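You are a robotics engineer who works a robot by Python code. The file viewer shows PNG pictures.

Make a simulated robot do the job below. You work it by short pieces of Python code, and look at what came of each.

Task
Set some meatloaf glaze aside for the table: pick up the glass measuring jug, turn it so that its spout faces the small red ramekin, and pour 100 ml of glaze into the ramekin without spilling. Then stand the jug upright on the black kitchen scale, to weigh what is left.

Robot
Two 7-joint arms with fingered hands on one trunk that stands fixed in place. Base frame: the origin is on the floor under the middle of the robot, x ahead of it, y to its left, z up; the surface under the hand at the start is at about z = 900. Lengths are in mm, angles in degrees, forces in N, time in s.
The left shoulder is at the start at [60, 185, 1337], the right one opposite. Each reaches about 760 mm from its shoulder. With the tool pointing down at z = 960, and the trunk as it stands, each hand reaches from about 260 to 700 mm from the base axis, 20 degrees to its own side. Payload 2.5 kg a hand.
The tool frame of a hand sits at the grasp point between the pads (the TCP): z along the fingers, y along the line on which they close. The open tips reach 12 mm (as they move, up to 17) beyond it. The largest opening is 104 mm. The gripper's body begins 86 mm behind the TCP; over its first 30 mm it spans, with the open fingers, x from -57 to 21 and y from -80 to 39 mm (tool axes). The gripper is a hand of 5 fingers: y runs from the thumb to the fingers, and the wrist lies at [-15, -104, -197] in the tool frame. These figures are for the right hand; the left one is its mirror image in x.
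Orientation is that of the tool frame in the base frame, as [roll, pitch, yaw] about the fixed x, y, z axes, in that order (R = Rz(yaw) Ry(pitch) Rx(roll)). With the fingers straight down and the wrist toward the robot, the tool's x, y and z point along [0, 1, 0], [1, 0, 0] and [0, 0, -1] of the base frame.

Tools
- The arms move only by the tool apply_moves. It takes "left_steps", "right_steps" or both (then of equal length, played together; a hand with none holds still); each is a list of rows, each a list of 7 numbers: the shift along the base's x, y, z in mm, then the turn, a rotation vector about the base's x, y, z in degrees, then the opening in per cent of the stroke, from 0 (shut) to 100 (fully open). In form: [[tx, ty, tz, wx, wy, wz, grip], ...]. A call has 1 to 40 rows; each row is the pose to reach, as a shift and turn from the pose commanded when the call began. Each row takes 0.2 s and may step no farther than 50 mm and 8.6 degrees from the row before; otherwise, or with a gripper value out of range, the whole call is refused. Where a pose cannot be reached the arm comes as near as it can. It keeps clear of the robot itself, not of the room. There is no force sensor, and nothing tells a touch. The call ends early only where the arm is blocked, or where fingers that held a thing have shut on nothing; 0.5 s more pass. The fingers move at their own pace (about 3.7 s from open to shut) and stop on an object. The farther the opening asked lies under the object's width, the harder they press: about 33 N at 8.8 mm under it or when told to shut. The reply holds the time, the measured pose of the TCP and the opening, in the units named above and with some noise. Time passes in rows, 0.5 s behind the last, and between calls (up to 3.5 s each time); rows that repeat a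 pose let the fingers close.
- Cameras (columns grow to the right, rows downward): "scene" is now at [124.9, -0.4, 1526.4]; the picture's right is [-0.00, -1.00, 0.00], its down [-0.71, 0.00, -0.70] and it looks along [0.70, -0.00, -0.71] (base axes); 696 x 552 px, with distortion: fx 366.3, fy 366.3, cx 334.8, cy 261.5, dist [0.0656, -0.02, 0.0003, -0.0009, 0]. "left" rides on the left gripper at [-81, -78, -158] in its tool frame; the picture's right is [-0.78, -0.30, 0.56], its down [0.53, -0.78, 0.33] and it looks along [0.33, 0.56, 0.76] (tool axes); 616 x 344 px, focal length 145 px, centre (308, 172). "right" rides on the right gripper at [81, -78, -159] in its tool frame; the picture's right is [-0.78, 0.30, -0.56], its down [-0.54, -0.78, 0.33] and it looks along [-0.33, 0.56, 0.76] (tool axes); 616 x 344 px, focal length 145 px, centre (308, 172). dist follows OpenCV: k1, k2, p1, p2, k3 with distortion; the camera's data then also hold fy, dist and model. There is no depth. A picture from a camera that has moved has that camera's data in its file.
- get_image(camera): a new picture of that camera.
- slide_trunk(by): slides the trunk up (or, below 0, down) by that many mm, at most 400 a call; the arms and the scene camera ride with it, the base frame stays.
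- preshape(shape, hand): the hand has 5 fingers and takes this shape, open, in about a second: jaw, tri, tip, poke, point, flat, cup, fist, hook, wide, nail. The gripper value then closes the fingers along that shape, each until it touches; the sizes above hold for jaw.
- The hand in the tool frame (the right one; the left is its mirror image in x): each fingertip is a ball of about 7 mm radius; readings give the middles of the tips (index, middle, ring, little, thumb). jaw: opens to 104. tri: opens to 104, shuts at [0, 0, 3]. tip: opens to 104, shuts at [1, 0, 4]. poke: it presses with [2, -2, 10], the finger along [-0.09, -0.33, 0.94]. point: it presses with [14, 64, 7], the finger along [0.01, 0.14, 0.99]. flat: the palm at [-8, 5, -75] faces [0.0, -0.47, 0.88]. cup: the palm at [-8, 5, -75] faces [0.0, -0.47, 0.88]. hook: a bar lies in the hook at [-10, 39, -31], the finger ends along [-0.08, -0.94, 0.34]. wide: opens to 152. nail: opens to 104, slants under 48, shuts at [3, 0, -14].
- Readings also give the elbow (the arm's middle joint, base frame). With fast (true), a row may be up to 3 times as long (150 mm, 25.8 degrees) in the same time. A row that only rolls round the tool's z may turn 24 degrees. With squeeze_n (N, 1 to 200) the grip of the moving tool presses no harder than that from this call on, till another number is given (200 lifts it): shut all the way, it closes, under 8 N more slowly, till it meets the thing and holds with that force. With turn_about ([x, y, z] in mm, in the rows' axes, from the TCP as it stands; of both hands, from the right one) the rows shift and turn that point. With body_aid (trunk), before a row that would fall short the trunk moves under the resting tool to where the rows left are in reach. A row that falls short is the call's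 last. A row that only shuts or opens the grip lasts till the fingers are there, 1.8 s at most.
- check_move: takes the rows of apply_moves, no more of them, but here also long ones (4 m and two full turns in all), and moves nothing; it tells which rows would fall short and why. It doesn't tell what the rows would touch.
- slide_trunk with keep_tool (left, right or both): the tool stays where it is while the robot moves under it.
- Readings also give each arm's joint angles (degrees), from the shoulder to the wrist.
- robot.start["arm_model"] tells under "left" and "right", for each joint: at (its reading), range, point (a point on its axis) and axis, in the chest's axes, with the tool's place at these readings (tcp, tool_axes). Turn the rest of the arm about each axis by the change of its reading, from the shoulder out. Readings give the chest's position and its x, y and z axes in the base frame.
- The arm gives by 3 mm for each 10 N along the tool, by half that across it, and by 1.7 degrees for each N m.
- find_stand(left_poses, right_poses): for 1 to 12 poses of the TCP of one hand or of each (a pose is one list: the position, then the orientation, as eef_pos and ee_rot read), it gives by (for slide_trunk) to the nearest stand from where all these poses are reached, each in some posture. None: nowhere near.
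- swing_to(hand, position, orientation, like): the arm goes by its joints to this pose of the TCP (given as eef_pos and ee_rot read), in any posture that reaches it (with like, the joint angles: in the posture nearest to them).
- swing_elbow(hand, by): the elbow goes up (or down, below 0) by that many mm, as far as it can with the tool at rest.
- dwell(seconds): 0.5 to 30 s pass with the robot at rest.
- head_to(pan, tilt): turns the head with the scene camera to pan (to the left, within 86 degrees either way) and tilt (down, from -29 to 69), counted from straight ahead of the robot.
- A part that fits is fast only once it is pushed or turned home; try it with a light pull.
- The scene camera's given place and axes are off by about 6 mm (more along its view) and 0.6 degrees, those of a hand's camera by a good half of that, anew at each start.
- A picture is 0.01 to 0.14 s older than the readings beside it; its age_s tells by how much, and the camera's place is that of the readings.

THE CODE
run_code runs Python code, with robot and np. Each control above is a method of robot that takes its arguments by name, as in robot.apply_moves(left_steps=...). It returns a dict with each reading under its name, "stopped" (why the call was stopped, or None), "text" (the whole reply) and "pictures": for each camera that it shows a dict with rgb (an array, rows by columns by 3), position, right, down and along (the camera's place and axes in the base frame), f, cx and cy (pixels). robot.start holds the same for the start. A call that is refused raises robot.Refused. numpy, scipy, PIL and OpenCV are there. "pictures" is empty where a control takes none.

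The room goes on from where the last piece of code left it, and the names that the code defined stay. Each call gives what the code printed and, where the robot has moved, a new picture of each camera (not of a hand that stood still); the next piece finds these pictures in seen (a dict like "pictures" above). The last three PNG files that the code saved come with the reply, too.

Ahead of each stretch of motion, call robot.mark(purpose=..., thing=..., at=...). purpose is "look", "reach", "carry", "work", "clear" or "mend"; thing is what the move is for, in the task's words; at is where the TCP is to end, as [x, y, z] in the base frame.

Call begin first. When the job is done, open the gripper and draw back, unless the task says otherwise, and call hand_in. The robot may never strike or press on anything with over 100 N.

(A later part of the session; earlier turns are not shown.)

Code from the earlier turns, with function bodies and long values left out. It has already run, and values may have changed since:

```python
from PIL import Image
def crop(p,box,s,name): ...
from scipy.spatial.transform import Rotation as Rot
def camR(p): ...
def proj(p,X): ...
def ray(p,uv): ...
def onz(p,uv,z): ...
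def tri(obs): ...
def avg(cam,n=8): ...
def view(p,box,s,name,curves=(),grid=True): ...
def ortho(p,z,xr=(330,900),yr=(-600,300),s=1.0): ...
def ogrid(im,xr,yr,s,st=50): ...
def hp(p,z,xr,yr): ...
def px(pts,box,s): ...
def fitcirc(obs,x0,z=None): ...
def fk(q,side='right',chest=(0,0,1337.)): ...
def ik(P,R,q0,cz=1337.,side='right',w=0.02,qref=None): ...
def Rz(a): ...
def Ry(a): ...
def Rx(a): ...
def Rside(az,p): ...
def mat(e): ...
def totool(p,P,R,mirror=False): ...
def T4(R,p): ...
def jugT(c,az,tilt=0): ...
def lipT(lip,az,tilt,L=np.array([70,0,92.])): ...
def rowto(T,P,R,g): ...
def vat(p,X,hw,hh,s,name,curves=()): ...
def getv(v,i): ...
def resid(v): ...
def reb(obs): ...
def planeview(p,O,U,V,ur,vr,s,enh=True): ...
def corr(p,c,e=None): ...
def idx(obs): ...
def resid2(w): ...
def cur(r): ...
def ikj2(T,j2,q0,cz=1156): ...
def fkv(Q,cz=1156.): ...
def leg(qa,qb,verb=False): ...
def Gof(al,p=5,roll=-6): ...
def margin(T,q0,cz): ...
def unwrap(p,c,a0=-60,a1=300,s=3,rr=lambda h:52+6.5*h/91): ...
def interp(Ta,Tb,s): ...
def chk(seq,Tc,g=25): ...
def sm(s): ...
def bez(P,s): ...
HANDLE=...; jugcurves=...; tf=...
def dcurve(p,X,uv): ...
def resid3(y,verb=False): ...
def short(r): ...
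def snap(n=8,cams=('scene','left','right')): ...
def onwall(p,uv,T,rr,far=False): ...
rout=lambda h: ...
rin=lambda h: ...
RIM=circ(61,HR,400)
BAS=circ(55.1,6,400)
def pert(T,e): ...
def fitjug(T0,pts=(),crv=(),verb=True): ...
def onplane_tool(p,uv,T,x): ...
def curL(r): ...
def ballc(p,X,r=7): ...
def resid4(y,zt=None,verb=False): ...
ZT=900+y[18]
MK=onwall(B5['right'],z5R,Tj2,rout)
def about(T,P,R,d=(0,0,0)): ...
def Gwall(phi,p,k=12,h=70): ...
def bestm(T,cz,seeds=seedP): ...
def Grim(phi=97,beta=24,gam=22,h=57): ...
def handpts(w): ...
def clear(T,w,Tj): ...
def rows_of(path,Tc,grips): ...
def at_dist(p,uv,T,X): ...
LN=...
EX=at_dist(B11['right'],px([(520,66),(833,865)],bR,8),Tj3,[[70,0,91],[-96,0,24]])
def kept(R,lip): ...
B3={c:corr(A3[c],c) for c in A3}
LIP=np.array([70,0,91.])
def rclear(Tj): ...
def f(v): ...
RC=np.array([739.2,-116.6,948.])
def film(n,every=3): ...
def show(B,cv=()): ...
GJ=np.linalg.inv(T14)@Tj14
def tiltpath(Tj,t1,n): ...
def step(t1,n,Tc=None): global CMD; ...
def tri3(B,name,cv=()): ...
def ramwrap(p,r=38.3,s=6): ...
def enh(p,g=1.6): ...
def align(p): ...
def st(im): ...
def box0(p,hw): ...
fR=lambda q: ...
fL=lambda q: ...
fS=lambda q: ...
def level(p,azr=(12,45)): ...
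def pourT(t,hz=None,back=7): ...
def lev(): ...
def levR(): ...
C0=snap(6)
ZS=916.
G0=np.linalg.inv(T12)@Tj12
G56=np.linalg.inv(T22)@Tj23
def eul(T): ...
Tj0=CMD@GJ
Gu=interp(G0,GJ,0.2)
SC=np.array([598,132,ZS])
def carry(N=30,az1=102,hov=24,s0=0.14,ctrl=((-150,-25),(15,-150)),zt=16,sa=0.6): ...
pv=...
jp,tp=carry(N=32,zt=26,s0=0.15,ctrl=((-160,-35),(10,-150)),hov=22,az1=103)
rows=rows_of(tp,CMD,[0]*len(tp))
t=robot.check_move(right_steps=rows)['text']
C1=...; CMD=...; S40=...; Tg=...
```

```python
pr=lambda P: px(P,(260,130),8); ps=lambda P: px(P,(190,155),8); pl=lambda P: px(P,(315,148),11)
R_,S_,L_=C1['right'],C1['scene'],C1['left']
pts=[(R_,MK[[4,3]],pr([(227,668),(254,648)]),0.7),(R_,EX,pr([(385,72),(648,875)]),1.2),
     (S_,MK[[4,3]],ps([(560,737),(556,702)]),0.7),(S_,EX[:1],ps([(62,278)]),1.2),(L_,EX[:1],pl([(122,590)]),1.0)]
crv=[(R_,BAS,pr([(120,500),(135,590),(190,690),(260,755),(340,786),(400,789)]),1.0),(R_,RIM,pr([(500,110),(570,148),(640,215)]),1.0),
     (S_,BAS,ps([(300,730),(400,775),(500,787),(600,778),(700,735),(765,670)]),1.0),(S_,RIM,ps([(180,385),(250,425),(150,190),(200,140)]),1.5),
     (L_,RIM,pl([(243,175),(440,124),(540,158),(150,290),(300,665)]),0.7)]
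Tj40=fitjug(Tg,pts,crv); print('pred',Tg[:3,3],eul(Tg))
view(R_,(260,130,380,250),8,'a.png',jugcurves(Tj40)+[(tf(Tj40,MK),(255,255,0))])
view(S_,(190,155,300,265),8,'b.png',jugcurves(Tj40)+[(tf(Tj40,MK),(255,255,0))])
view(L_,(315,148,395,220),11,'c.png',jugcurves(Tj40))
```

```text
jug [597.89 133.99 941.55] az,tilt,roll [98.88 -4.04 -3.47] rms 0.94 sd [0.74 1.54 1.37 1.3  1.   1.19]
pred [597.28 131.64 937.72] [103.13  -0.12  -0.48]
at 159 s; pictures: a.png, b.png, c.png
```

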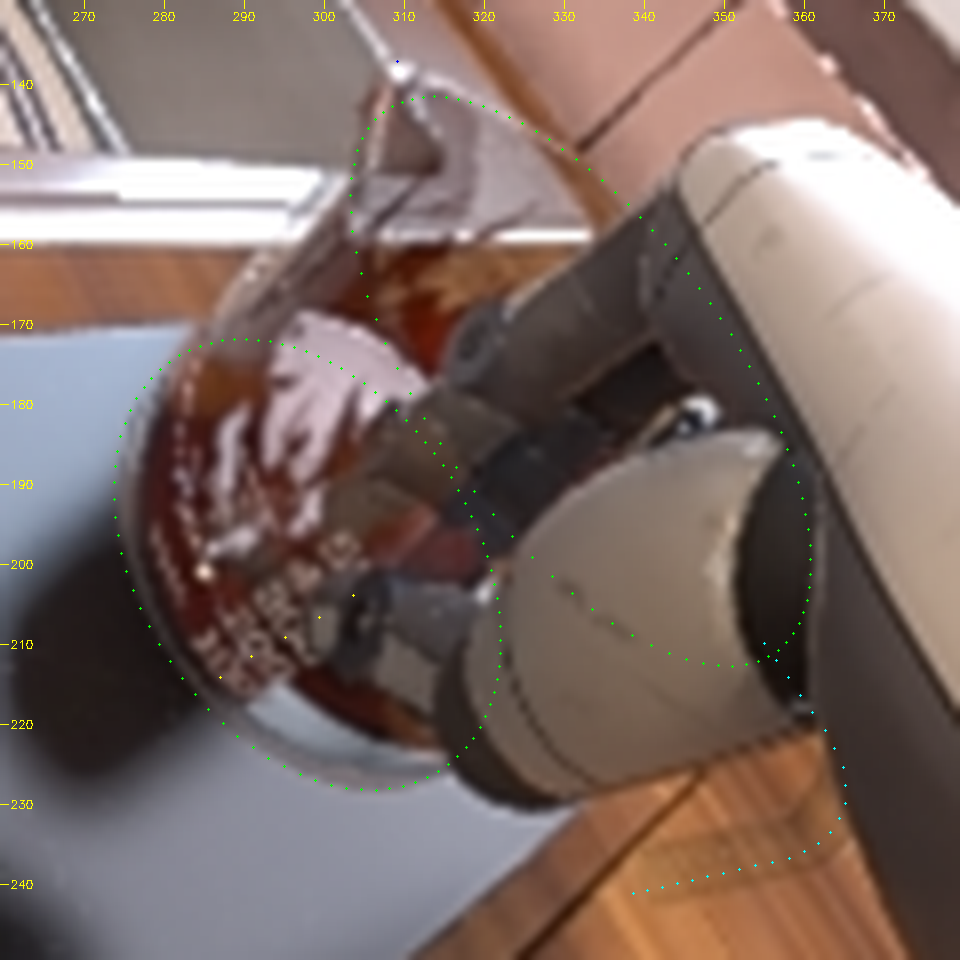

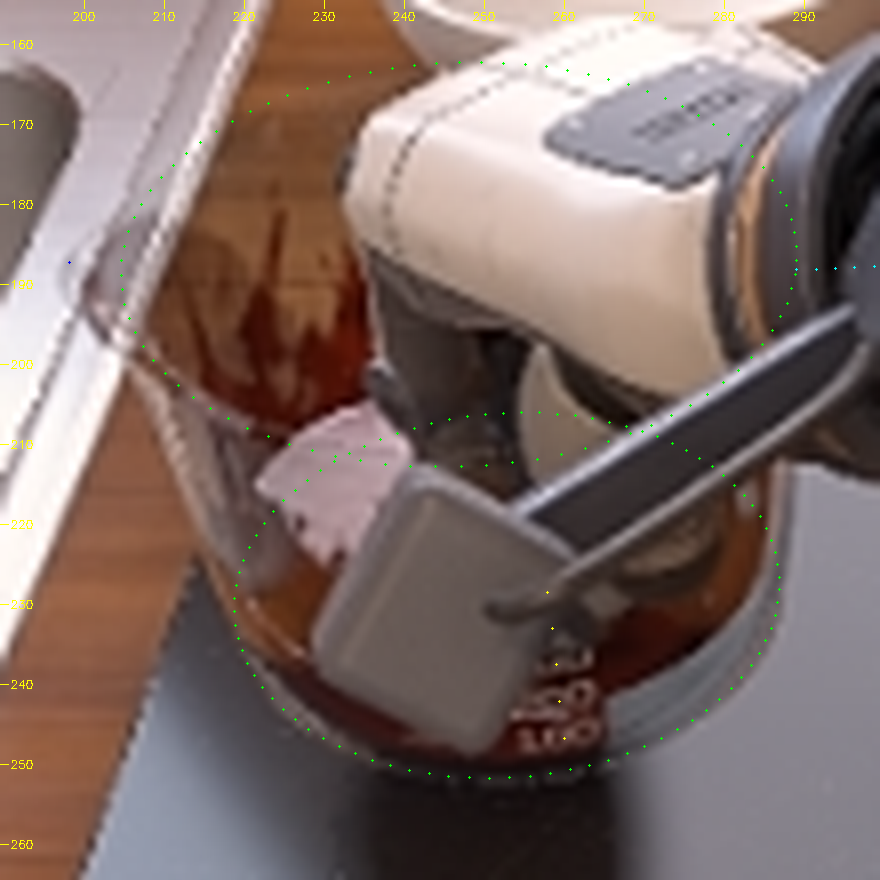

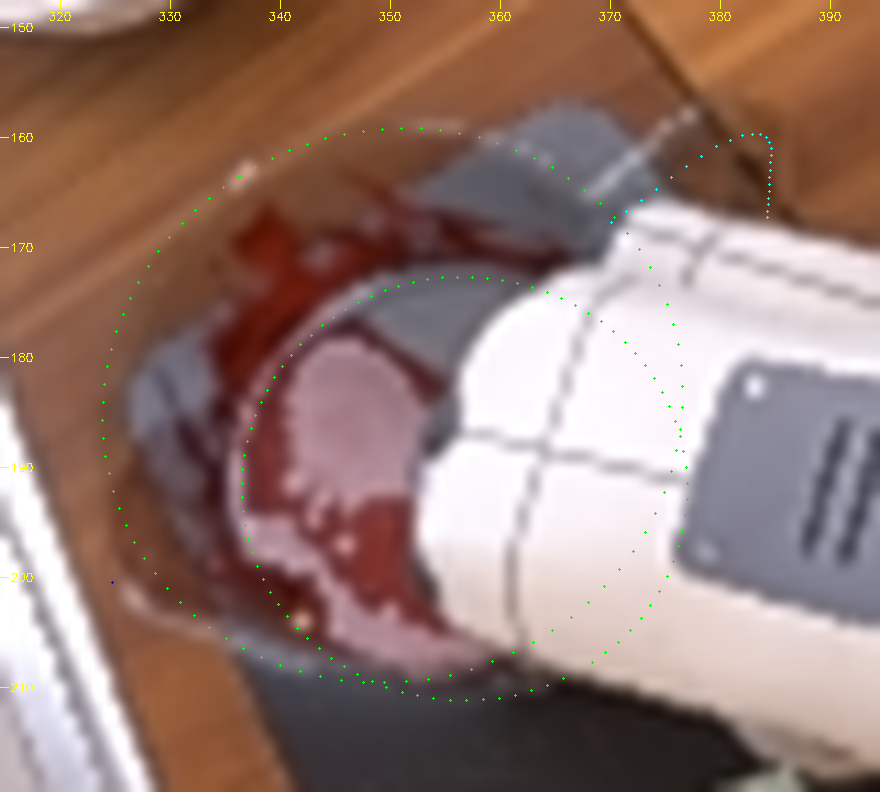

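```python
HT=np.c_[np.linspace(-58,-98,60),np.zeros(60),np.interp(np.linspace(-58,-98,60),[-98,-90,-58],[84,89,90])]
Tj41=fitjug(Tg,pts,crv+[(L_,HT,pl([(592,192),(635,155),(688,113)]),1.2)])
print(HANDLE[::4])
print(robot.get_image(camera='right')['time'])
```

```text
jug [598.15 135.02 940.43] az,tilt,roll [100.11  -4.23  -2.77] rms 1.0 sd [0.75 1.59 1.45 1.38 1.08 1.19]
[[-61.     0.    84.  ]
 [-75.82   0.    84.  ]
 [-90.     0.    81.  ]
 [-98.28   0.    69.26]
 [-98.61   0.    54.55]
 [-97.41   0.    39.77]
 [-96.2    0.    25.  ]]
Traceback (most recent call last):
  File "code81", line 4, in <module>
    print(robot.get_image(camera='right')['time'])
          ~~~~~~~~~~~~~~~~~~~~~~~~~~~~~~~^^^^^^^^
KeyError: 'time'
at 159 s; pictures: none, as the robot has not moved
```

```python
Gs=np.linalg.inv(cur(S40))@interp(Tj41,Tg,0.12)
Ja=CMD@Gs; Jb=jugT([598,133,ZS-0.3],eul(Ja)[0]); n=8; tp=[]
for k in range(1,n+1):
    J=interp(Ja,Jb,sm(k/n*1.4)); s=k/n; J[2,3]=Ja[2,3]+(Jb[2,3]-Ja[2,3])*sm(s**0.85); tp.append(J@np.linalg.inv(Gs))
print(np.round([T[:3,3] for T in tp],1))
robot.mark(purpose='carry',thing='glass measuring jug onto the black kitchen scale',at=[float(x) for x in tp[-1][:3,3]])
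S41=robot.apply_moves(right_steps=rows_of(tp,CMD,[0]*n)); CMD=tp[-1].copy(); short(S41); print(CMD[:3,3])
C2=snap(8); Tg=cur(S41)@Gs
view(C2['right'],(200,120,380,290),5,'a.png',jugcurves(Tg))
view(C2['scene'],(180,160,320,305),6,'b.png',jugcurves(Tg))
view(C2['left'],(315,148,415,245),9,'c.png',jugcurves(Tg))
```

```text
[[544.5 114.9 999.2]
 [544.7 115.3 996. ]
 [544.8 115.9 992.3]
 [545.  116.4 988.5]
 [545.1 116.8 984.9]
 [545.2 116.9 981.7]
 [545.2 116.9 979.5]
 [545.2 116.9 978.7]]
{'stopped': None, 'time': 161.1, 'right_eef_pos': [544.1, 116.7, 980.2], 'right_ee_rot': [161.9, 2.4, 133.6], 'right_width': 0.3, 'right_fingertips': [[5.7, 5.5, 3.7], [-10.7, -1.6, 1.5], [-26.6, -0.5, 0.2], [-41.9, 2.9, -12.4], [2.6, -12.0, 1.5]], 'right_joint angles': [78.8, 14.6, -79.6, 85.2, 48.6, -48.6, 34.0], 'right_elbow': [318.6, -235.9, 1109.3], 'chest position': [0.4, 0.3, 1158.5]}
[545.16 116.88 978.7 ]
at 161 s; pictures: scene, right, a.png, b.png, c.png
```

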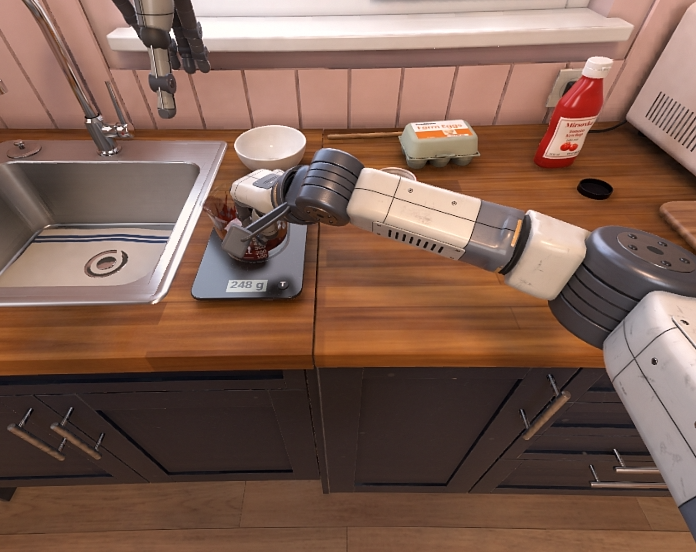

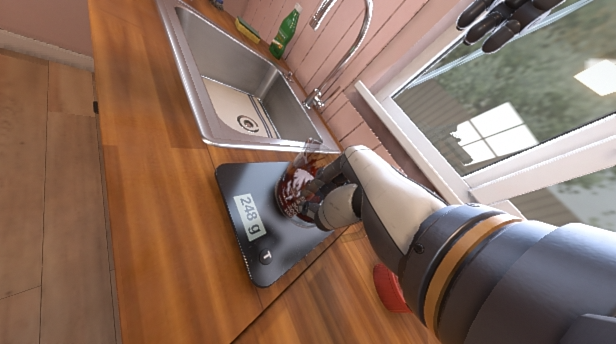

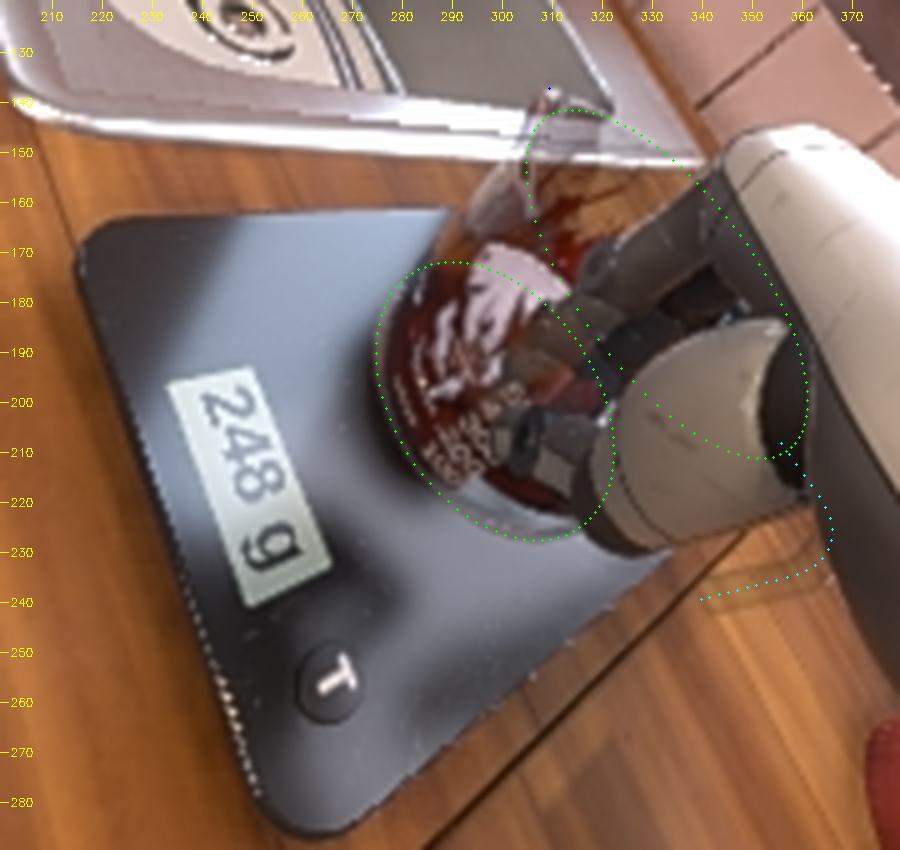

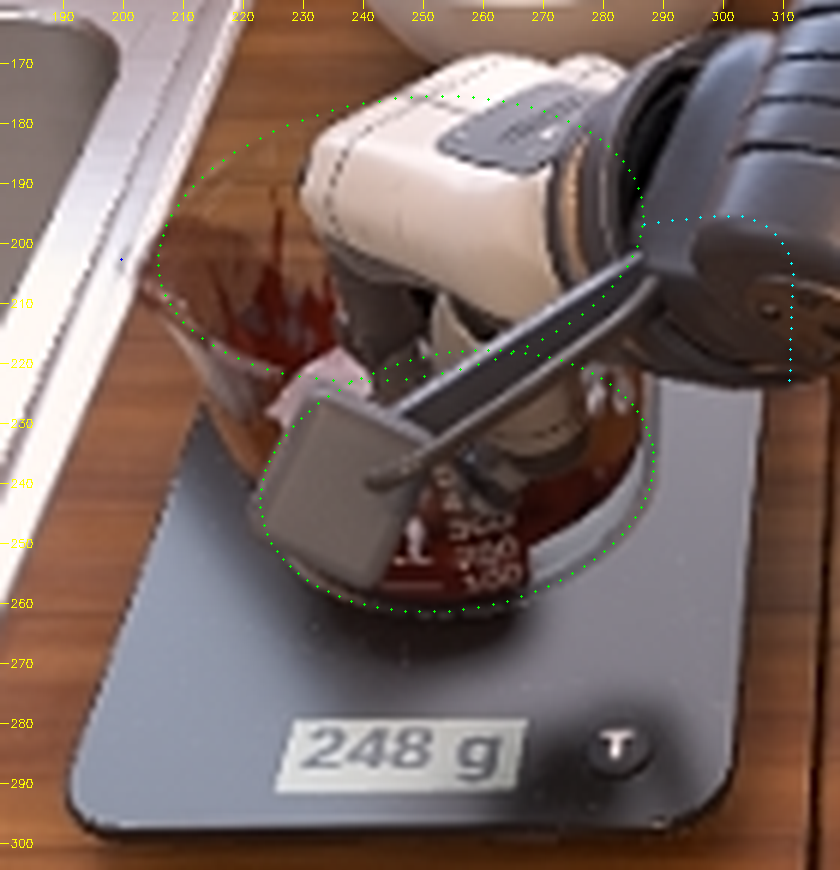

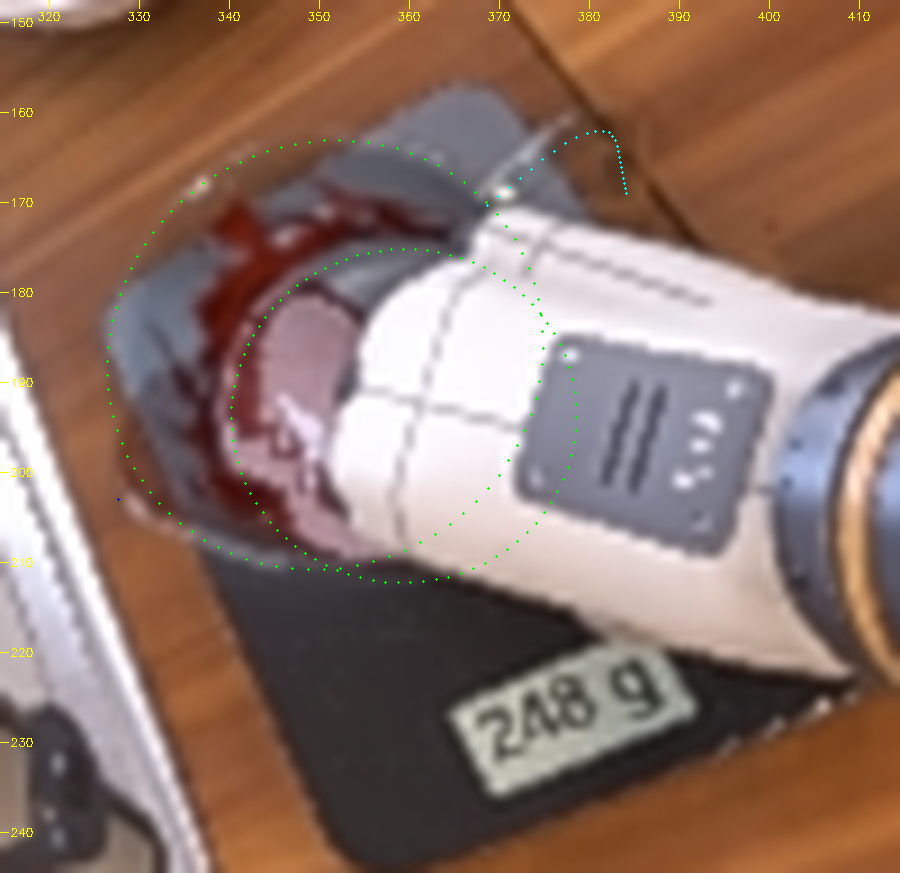

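```python
Jf=jugT([*Tg[:2,3],ZS+1],eul(Tg)[0]+1); print(Tg[:3,3],eul(Tg))
for w in (25,30,37,45,52):
    for dx in (0,-4,4):
        print(w,dx,[round(clear(T4(CMD[:3,:3],CMD[:3,3]+[dx*min(dz/15,1),0,dz]),w,Jf)[0],1) for dz in (-1,5,10,20,30,40,50,60,70)])
```

```text
[597.37 132.97 917.6 ] [100.41   0.02  -0.42]
25 0 [np.float64(4.4), np.float64(4.0), np.float64(3.6), np.float64(2.9), np.float64(2.2), np.float64(2.4), np.float64(8.5), np.float64(17.2), np.float64(26.5)]
25 -4 [np.float64(4.1), np.float64(5.2), np.float64(5.7), np.float64(5.2), np.float64(5.8), np.float64(5.9), np.float64(11.0), np.float64(18.9), np.float64(27.8)]
25 4 [np.float64(4.6), np.float64(2.8), np.float64(1.3), np.float64(-0.6), np.float64(-1.2), np.float64(-0.7), np.float64(6.7), np.float64(16.0), np.float64(25.7)]
30 0 [np.float64(6.7), np.float64(6.4), np.float64(5.9), np.float64(5.2), np.float64(4.6), np.float64(4.3), np.float64(9.5), np.float64(17.5), np.float64(26.6)]
30 -4 [np.float64(6.5), np.float64(7.5), np.float64(7.4), np.float64(6.9), np.float64(8.1), np.float64(7.9), np.float64(12.1), np.float64(19.5), np.float64(28.0)]
30 4 [np.float64(6.9), np.float64(5.2), np.float64(3.6), np.float64(1.6), np.float64(1.0), np.float64(0.9), np.float64(7.1), np.float64(16.0), np.float64(25.4)]
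37 0 [np.float64(9.9), np.float64(9.5), np.float64(9.3), np.float64(8.4), np.float64(7.8), np.float64(7.3), np.float64(11.2), np.float64(18.4), np.float64(26.9)]
37 -4 [np.float64(9.7), np.float64(10.5), np.float64(9.6), np.float64(9.0), np.float64(10.4), np.float64(10.8), np.float64(14.1), np.float64(20.6), np.float64(28.6)]
37 4 [np.float64(10.2), np.float64(8.3), np.float64(6.8), np.float64(4.7), np.float64(4.1), np.float64(3.6), np.float64(8.3), np.float64(16.3), np.float64(25.4)]
45 0 [np.float64(12.6), np.float64(13.1), np.float64(12.8), np.float64(12.1), np.float64(11.3), np.float64(10.7), np.float64(13.5), np.float64(19.7), np.float64(27.6)]
45 -4 [np.float64(12.9), np.float64(12.8), np.float64(11.9), np.float64(11.3), np.float64(12.9), np.float64(14.4), np.float64(16.8), np.float64(22.3), np.float64(29.7)]
45 4 [np.float64(12.4), np.float64(11.9), np.float64(10.4), np.float64(8.5), np.float64(7.7), np.float64(7.1), np.float64(10.4), np.float64(17.3), np.float64(25.8)]
52 0 [np.float64(13.8), np.float64(15.6), np.float64(16.0), np.float64(15.3), np.float64(14.5), np.float64(13.8), np.float64(15.8), np.float64(21.2), np.float64(28.5)]
52 -4 [np.float64(14.1), np.float64(14.5), np.float64(13.6), np.float64(13.1), np.float64(14.9), np.float64(17.5), np.float64(19.2), np.float64(24.0), np.float64(30.8)]
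52 4 [np.float64(13.6), np.float64(15.2), np.float64(13.6), np.float64(11.8), np.float64(11.0), np.float64(10.4), np.float64(12.7), np.float64(18.7), np.float64(26.5)]
at 161 s; pictures: none, as the robot has not moved
```

```python
P0=CMD[:3,3].copy(); Rc=CMD[:3,:3].copy()
path=[T4(Rc,P0+[0,0,-1]),T4(Rc,P0+[0,0,-1])]; gr=[4,42]
for dz in (2,10,22,37,53,68): path.append(T4(Rc,P0+[-3*min(dz/20,1),0,dz])); gr.append(42)
Pa=path[-1][:3,3].copy(); Pe=np.array([480,-215,1110.]); n=13
for k in range(1,n+1):
    s=k/n; b=0.25*s*(1-s)**2*2+sm(s)
    path.append(T4(Rz(-28*sm(s))@Rc,bez([Pa,Pa+[-8,-8,50],Pe+[0,150,0],Pe],b))); gr.append(42)
print([(np.round(T[:3,3]).tolist(),round(float(clear(T,43,Jf)[0]))) for T in path])
rows=rows_of(path,CMD,gr); t=robot.check_move(right_steps=rows)['text']; print(t)
if t.startswith('every row'):
    robot.mark(purpose='clear',thing='glass measuring jug',at=[float(x) for x in Pe])
    S42=robot.apply_moves(right_steps=rows); CMD=path[-1].copy(); short(S42)
    C3=snap(8)
    view(C3['scene'],(170,130,440,310),4,'a.png')
    view(C3['left'],(300,70,450,250),6,'b.png')
    vat(C3['right'],RC,40,35,12,'c.png')
```

```text
[([545.0, 117.0, 978.0], 12), ([545.0, 117.0, 978.0], 12), ([545.0, 117.0, 981.0], 13), ([544.0, 117.0, 989.0], 13), ([542.0, 117.0, 1001.0], 12), ([542.0, 117.0, 1016.0], 13), ([542.0, 117.0, 1032.0], 17), ([542.0, 117.0, 1047.0], 27), ([541.0, 114.0, 1054.0], 35), ([538.0, 107.0, 1063.0], 46), ([532.0, 93.0, 1073.0], 61), ([525.0, 70.0, 1082.0], 73), ([517.0, 39.0, 1091.0], 88), ([507.0, 1.0, 1098.0], 112), ([498.0, -42.0, 1103.0], 144), ([491.0, -86.0, 1106.0], 177), ([485.0, -127.0, 1108.0], 208), ([482.0, -163.0, 1109.0], 236), ([480.0, -191.0, 1110.0], 259), ([480.0, -209.0, 1110.0], 274), ([480.0, -215.0, 1110.0], 280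)]
every row is in reach
right fingertips at the last pose, as now bent (base frame): [[484.0, -208.0, 1107.0], [482.0, -226.0, 1108.0], [486.0, -242.0, 1110.0], [490.0, -255.0, 1124.0], [469.0, -217.0, 1104.0]]
{'stopped': None, 'time': 166.5, 'right_eef_pos': [478.5, -215.5, 1109.8], 'right_ee_rot': [162.2, 2.3, 106.0], 'right_width': 43.3, 'right_fingertips': [[5.8, 28.6, 4.2], [-11.3, 29.3, 3.6], [-28.1, 29.1, 0.8], [-41.5, 30.7, -11.9], [0.6, -29.9, 2.6]], 'right_joint angles': [87.1, 72.7, -61.4, 120.0, 71.8, -66.7, 32.8], 'right_elbow': [158.2, -438.4, 1163.1], 'chest position': [-0.7, -0.9, 1158.0]}
c.png (240, 116, 320, 186) 12
at 166 s; pictures: scene, right, a.png, b.png, c.png
```

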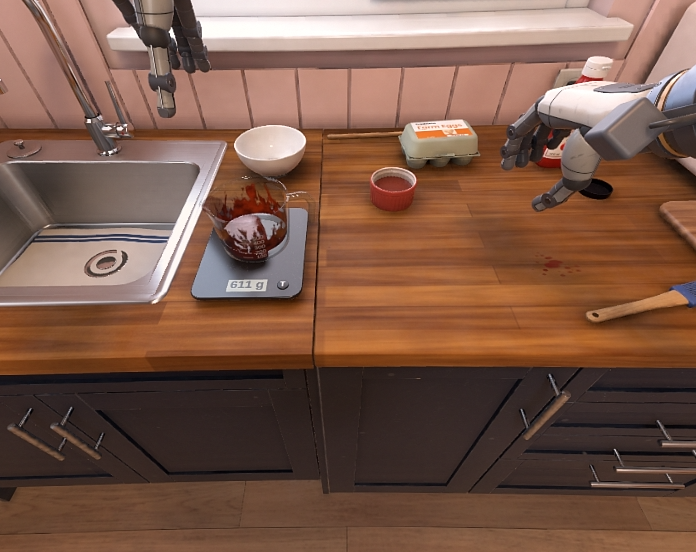

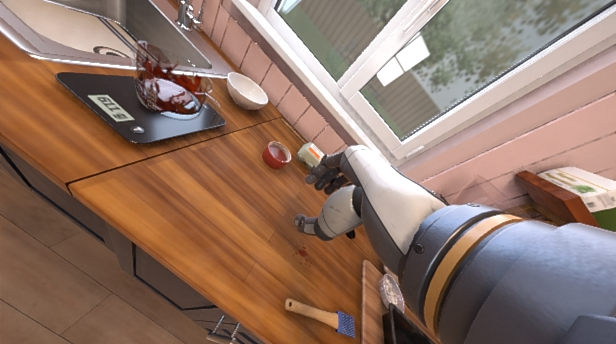

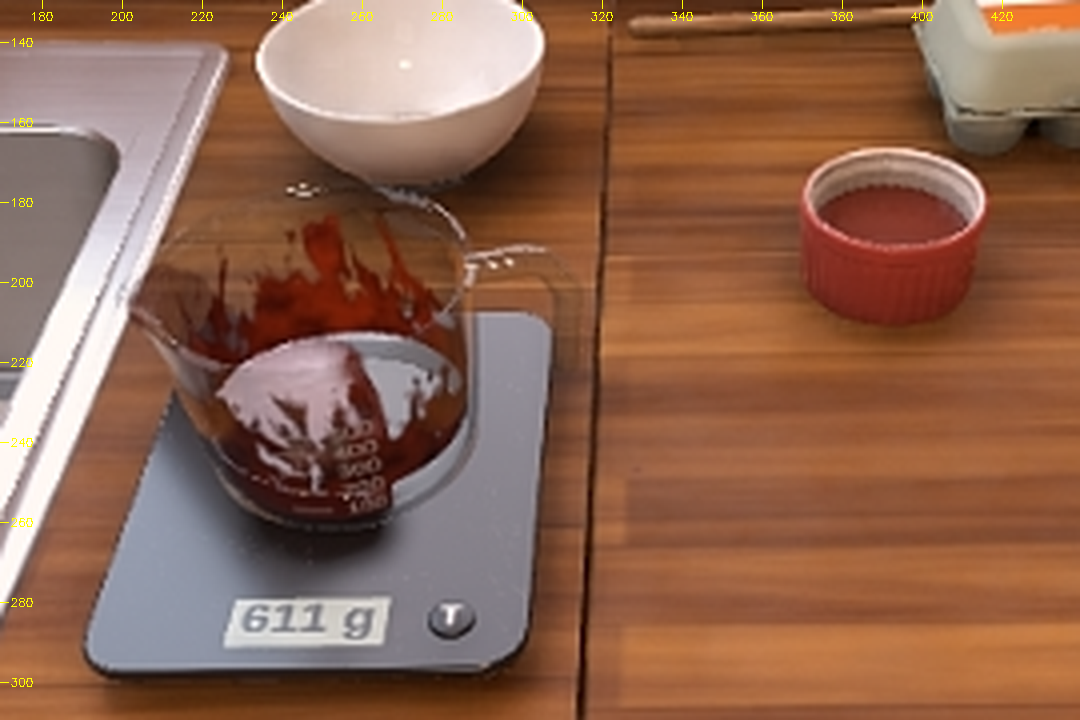

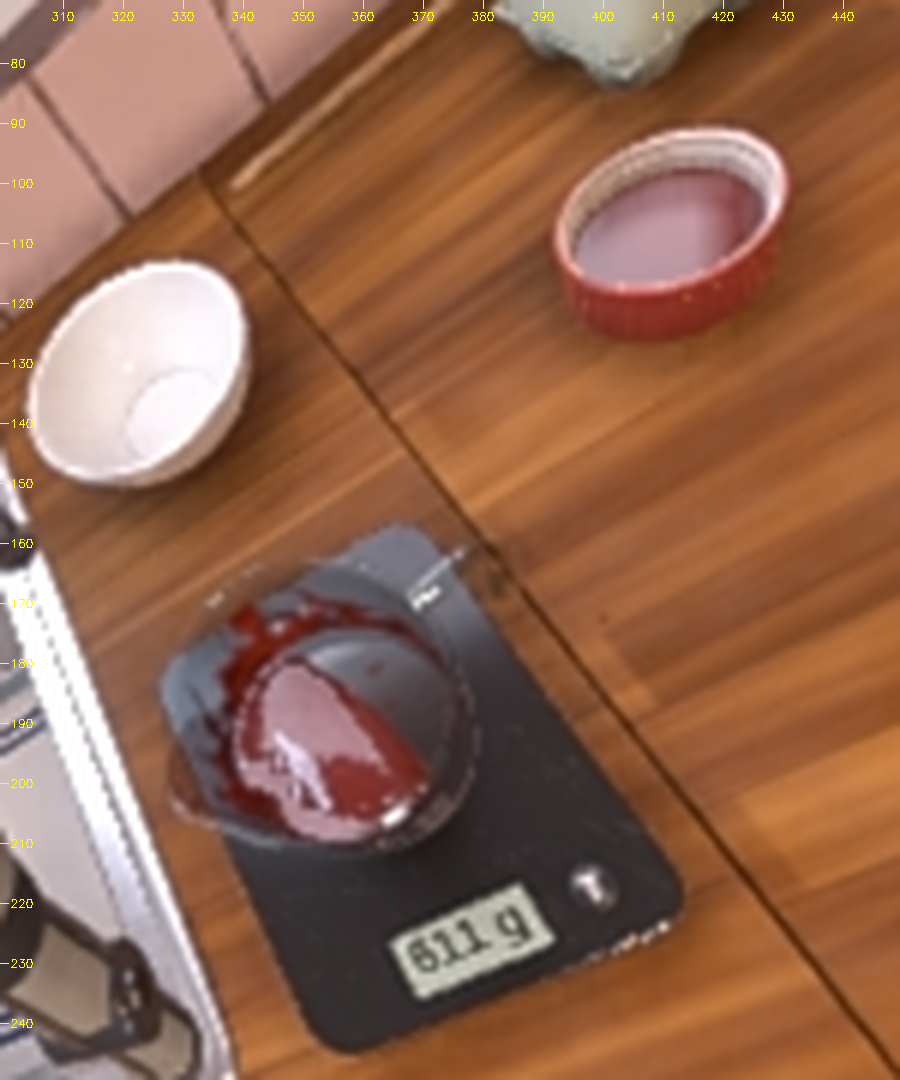

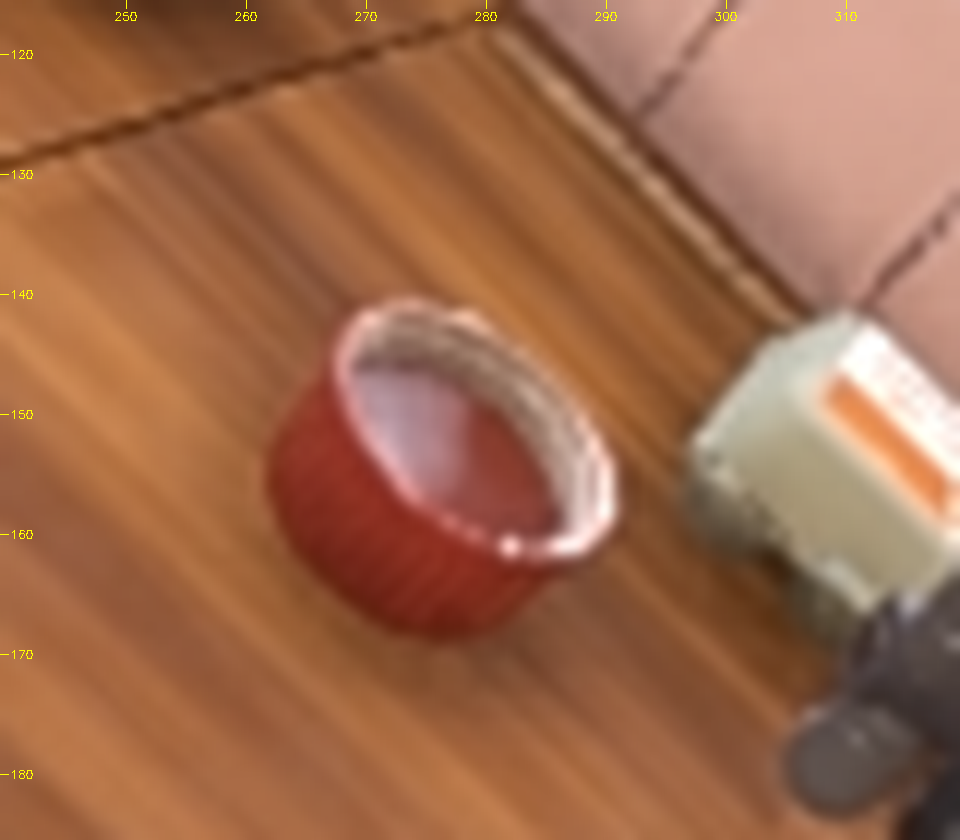

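```python
print(onz(C3['left'],np.array([[400.3,172.5]]),ZT),onz(C3['scene'],np.array([[328.5,247.]]),ZT))
C4=snap(12)
def crop(p,b,s): return np.array(Image.fromarray(p['rgb']).crop(b).resize(((b[2]-b[0])*s,(b[3]-b[1])*s),Image.LANCZOS))
Image.fromarray(np.vstack([np.hstack([crop(c['left'],(380,152,420,192),10) for c in (C0,C4)]),np.hstack([crop(c['scene'],(308,227,348,267),10) for c in (C0,C4)])])).save('a.png')
Image.fromarray(np.vstack([crop(c['scene'],(300,40,696,340),2) for c in (B3,C4)])).save('b.png')
th=np.linspace(0,2*np.pi,80)
def ring(r,z): return np.c_[RC[0]+r*np.cos(th),RC[1]+r*np.sin(th),np.full(80,z)]
vat(C4['scene'],RC-[0,0,15],32,28,14,'c.png',[(ring(38.2,930.8),(0,255,0)),(ring(44.5,948),(0,255,255))])
```

```text
[[599.42   6.86 899.04]] [[599.52   9.23 899.04]]
c.png (361, 157, 425, 213) 14
at 166 s; pictures: a.png, b.png, c.png
```

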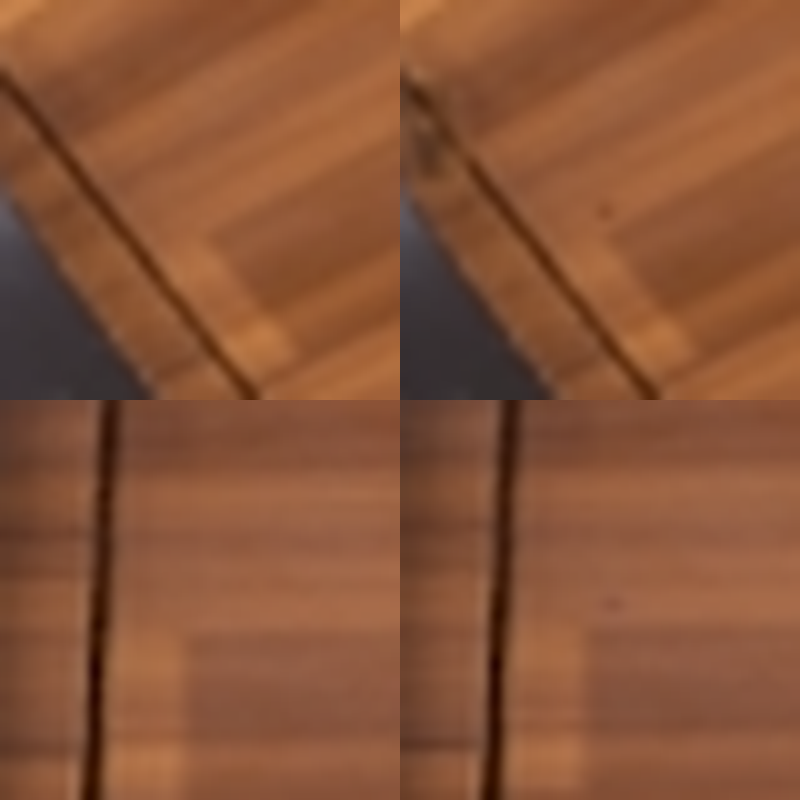

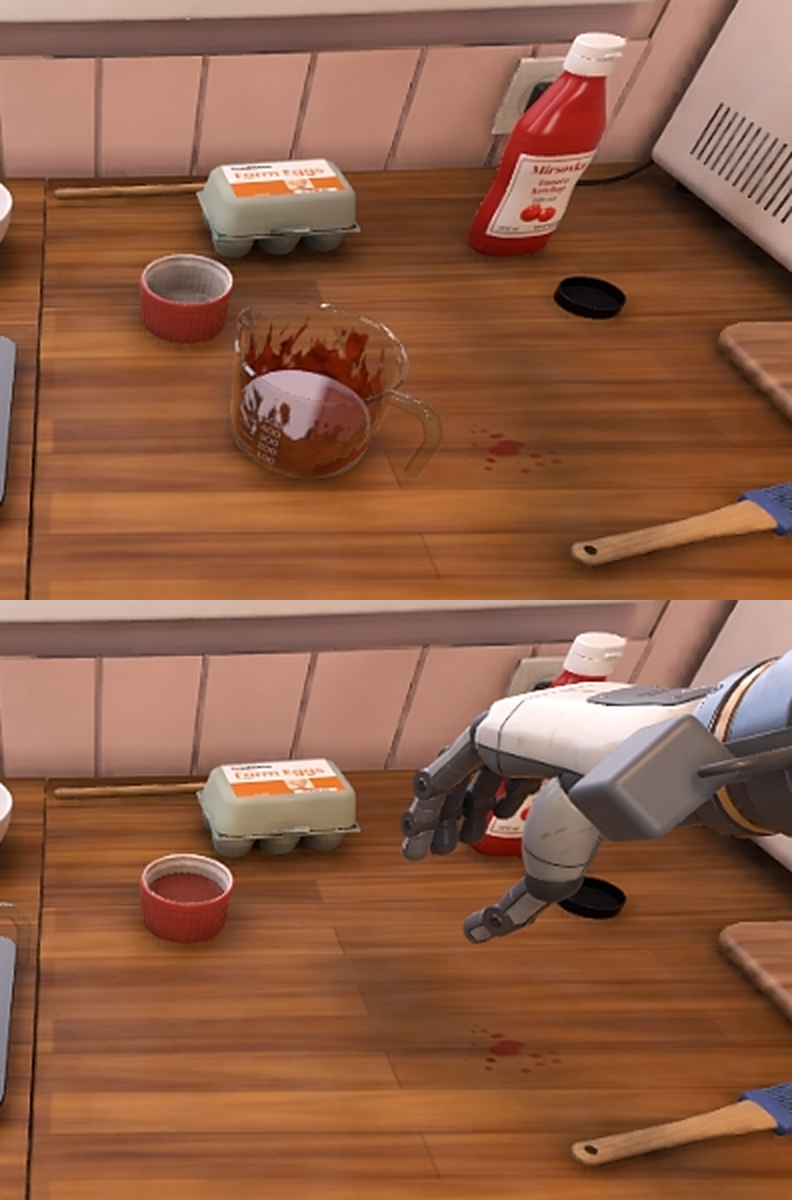

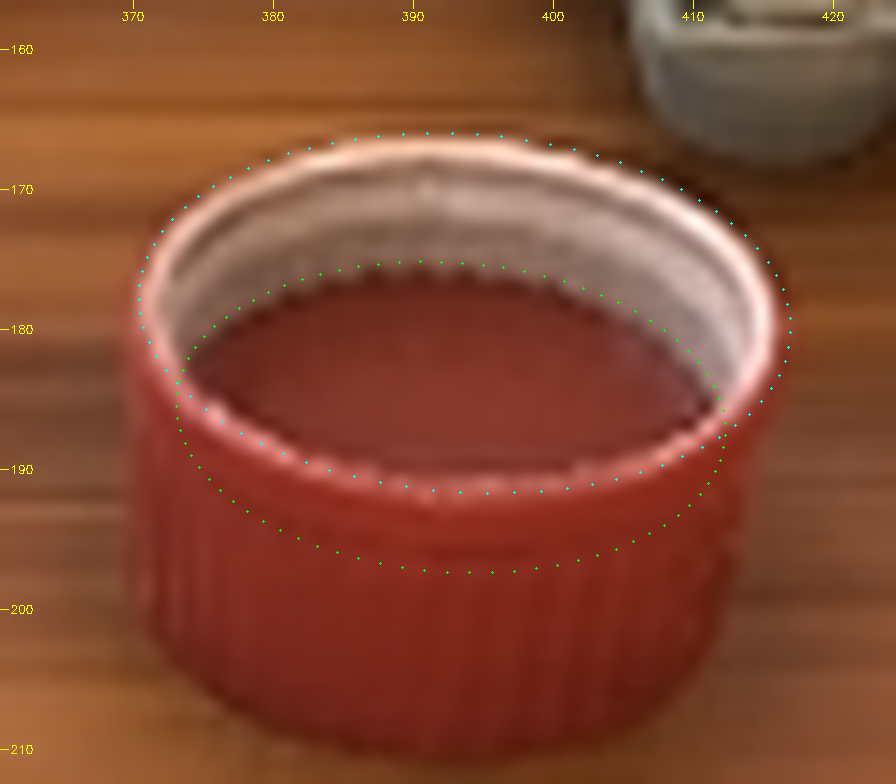

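```python
for nm,c in (('before carry',C0),('final',C4)):
    try: print(nm,lev(c))
    except Exception as e:
        try: print(nm,lev(c['scene']),lev(c['left']))
        except Exception as e2: print(e,e2)
```

```text
lev() takes 0 positional arguments but 1 was given lev() takes 0 positional arguments but 1 was given
lev() takes 0 positional arguments but 1 was given lev() takes 0 positional arguments but 1 was given
at 166 s; pictures: none, as the robot has not moved
```

```python
for nm,c in (('before carry',C0),('after',C3),('final',C4)):
    b=align(c['scene']); print(nm,level(b,(15,45)),level(b,(-52,-35)),level(b,(-15,15)))
```

```text
[-0.84  0.55 -0.92] before carry 930.4955638625181 931.2961866167088 930.8424433570153
[-0.63  0.56 -0.4 ] after 929.744085828895 930.6112342575285 930.7184583943857
[-0.63  0.56 -0.41] final 929.7449150372391 930.6212273305873 930.7179639421313
at 166 s; pictures: none, as the robot has not moved
```

Request:
hand_in()

```text
Handed in.
```

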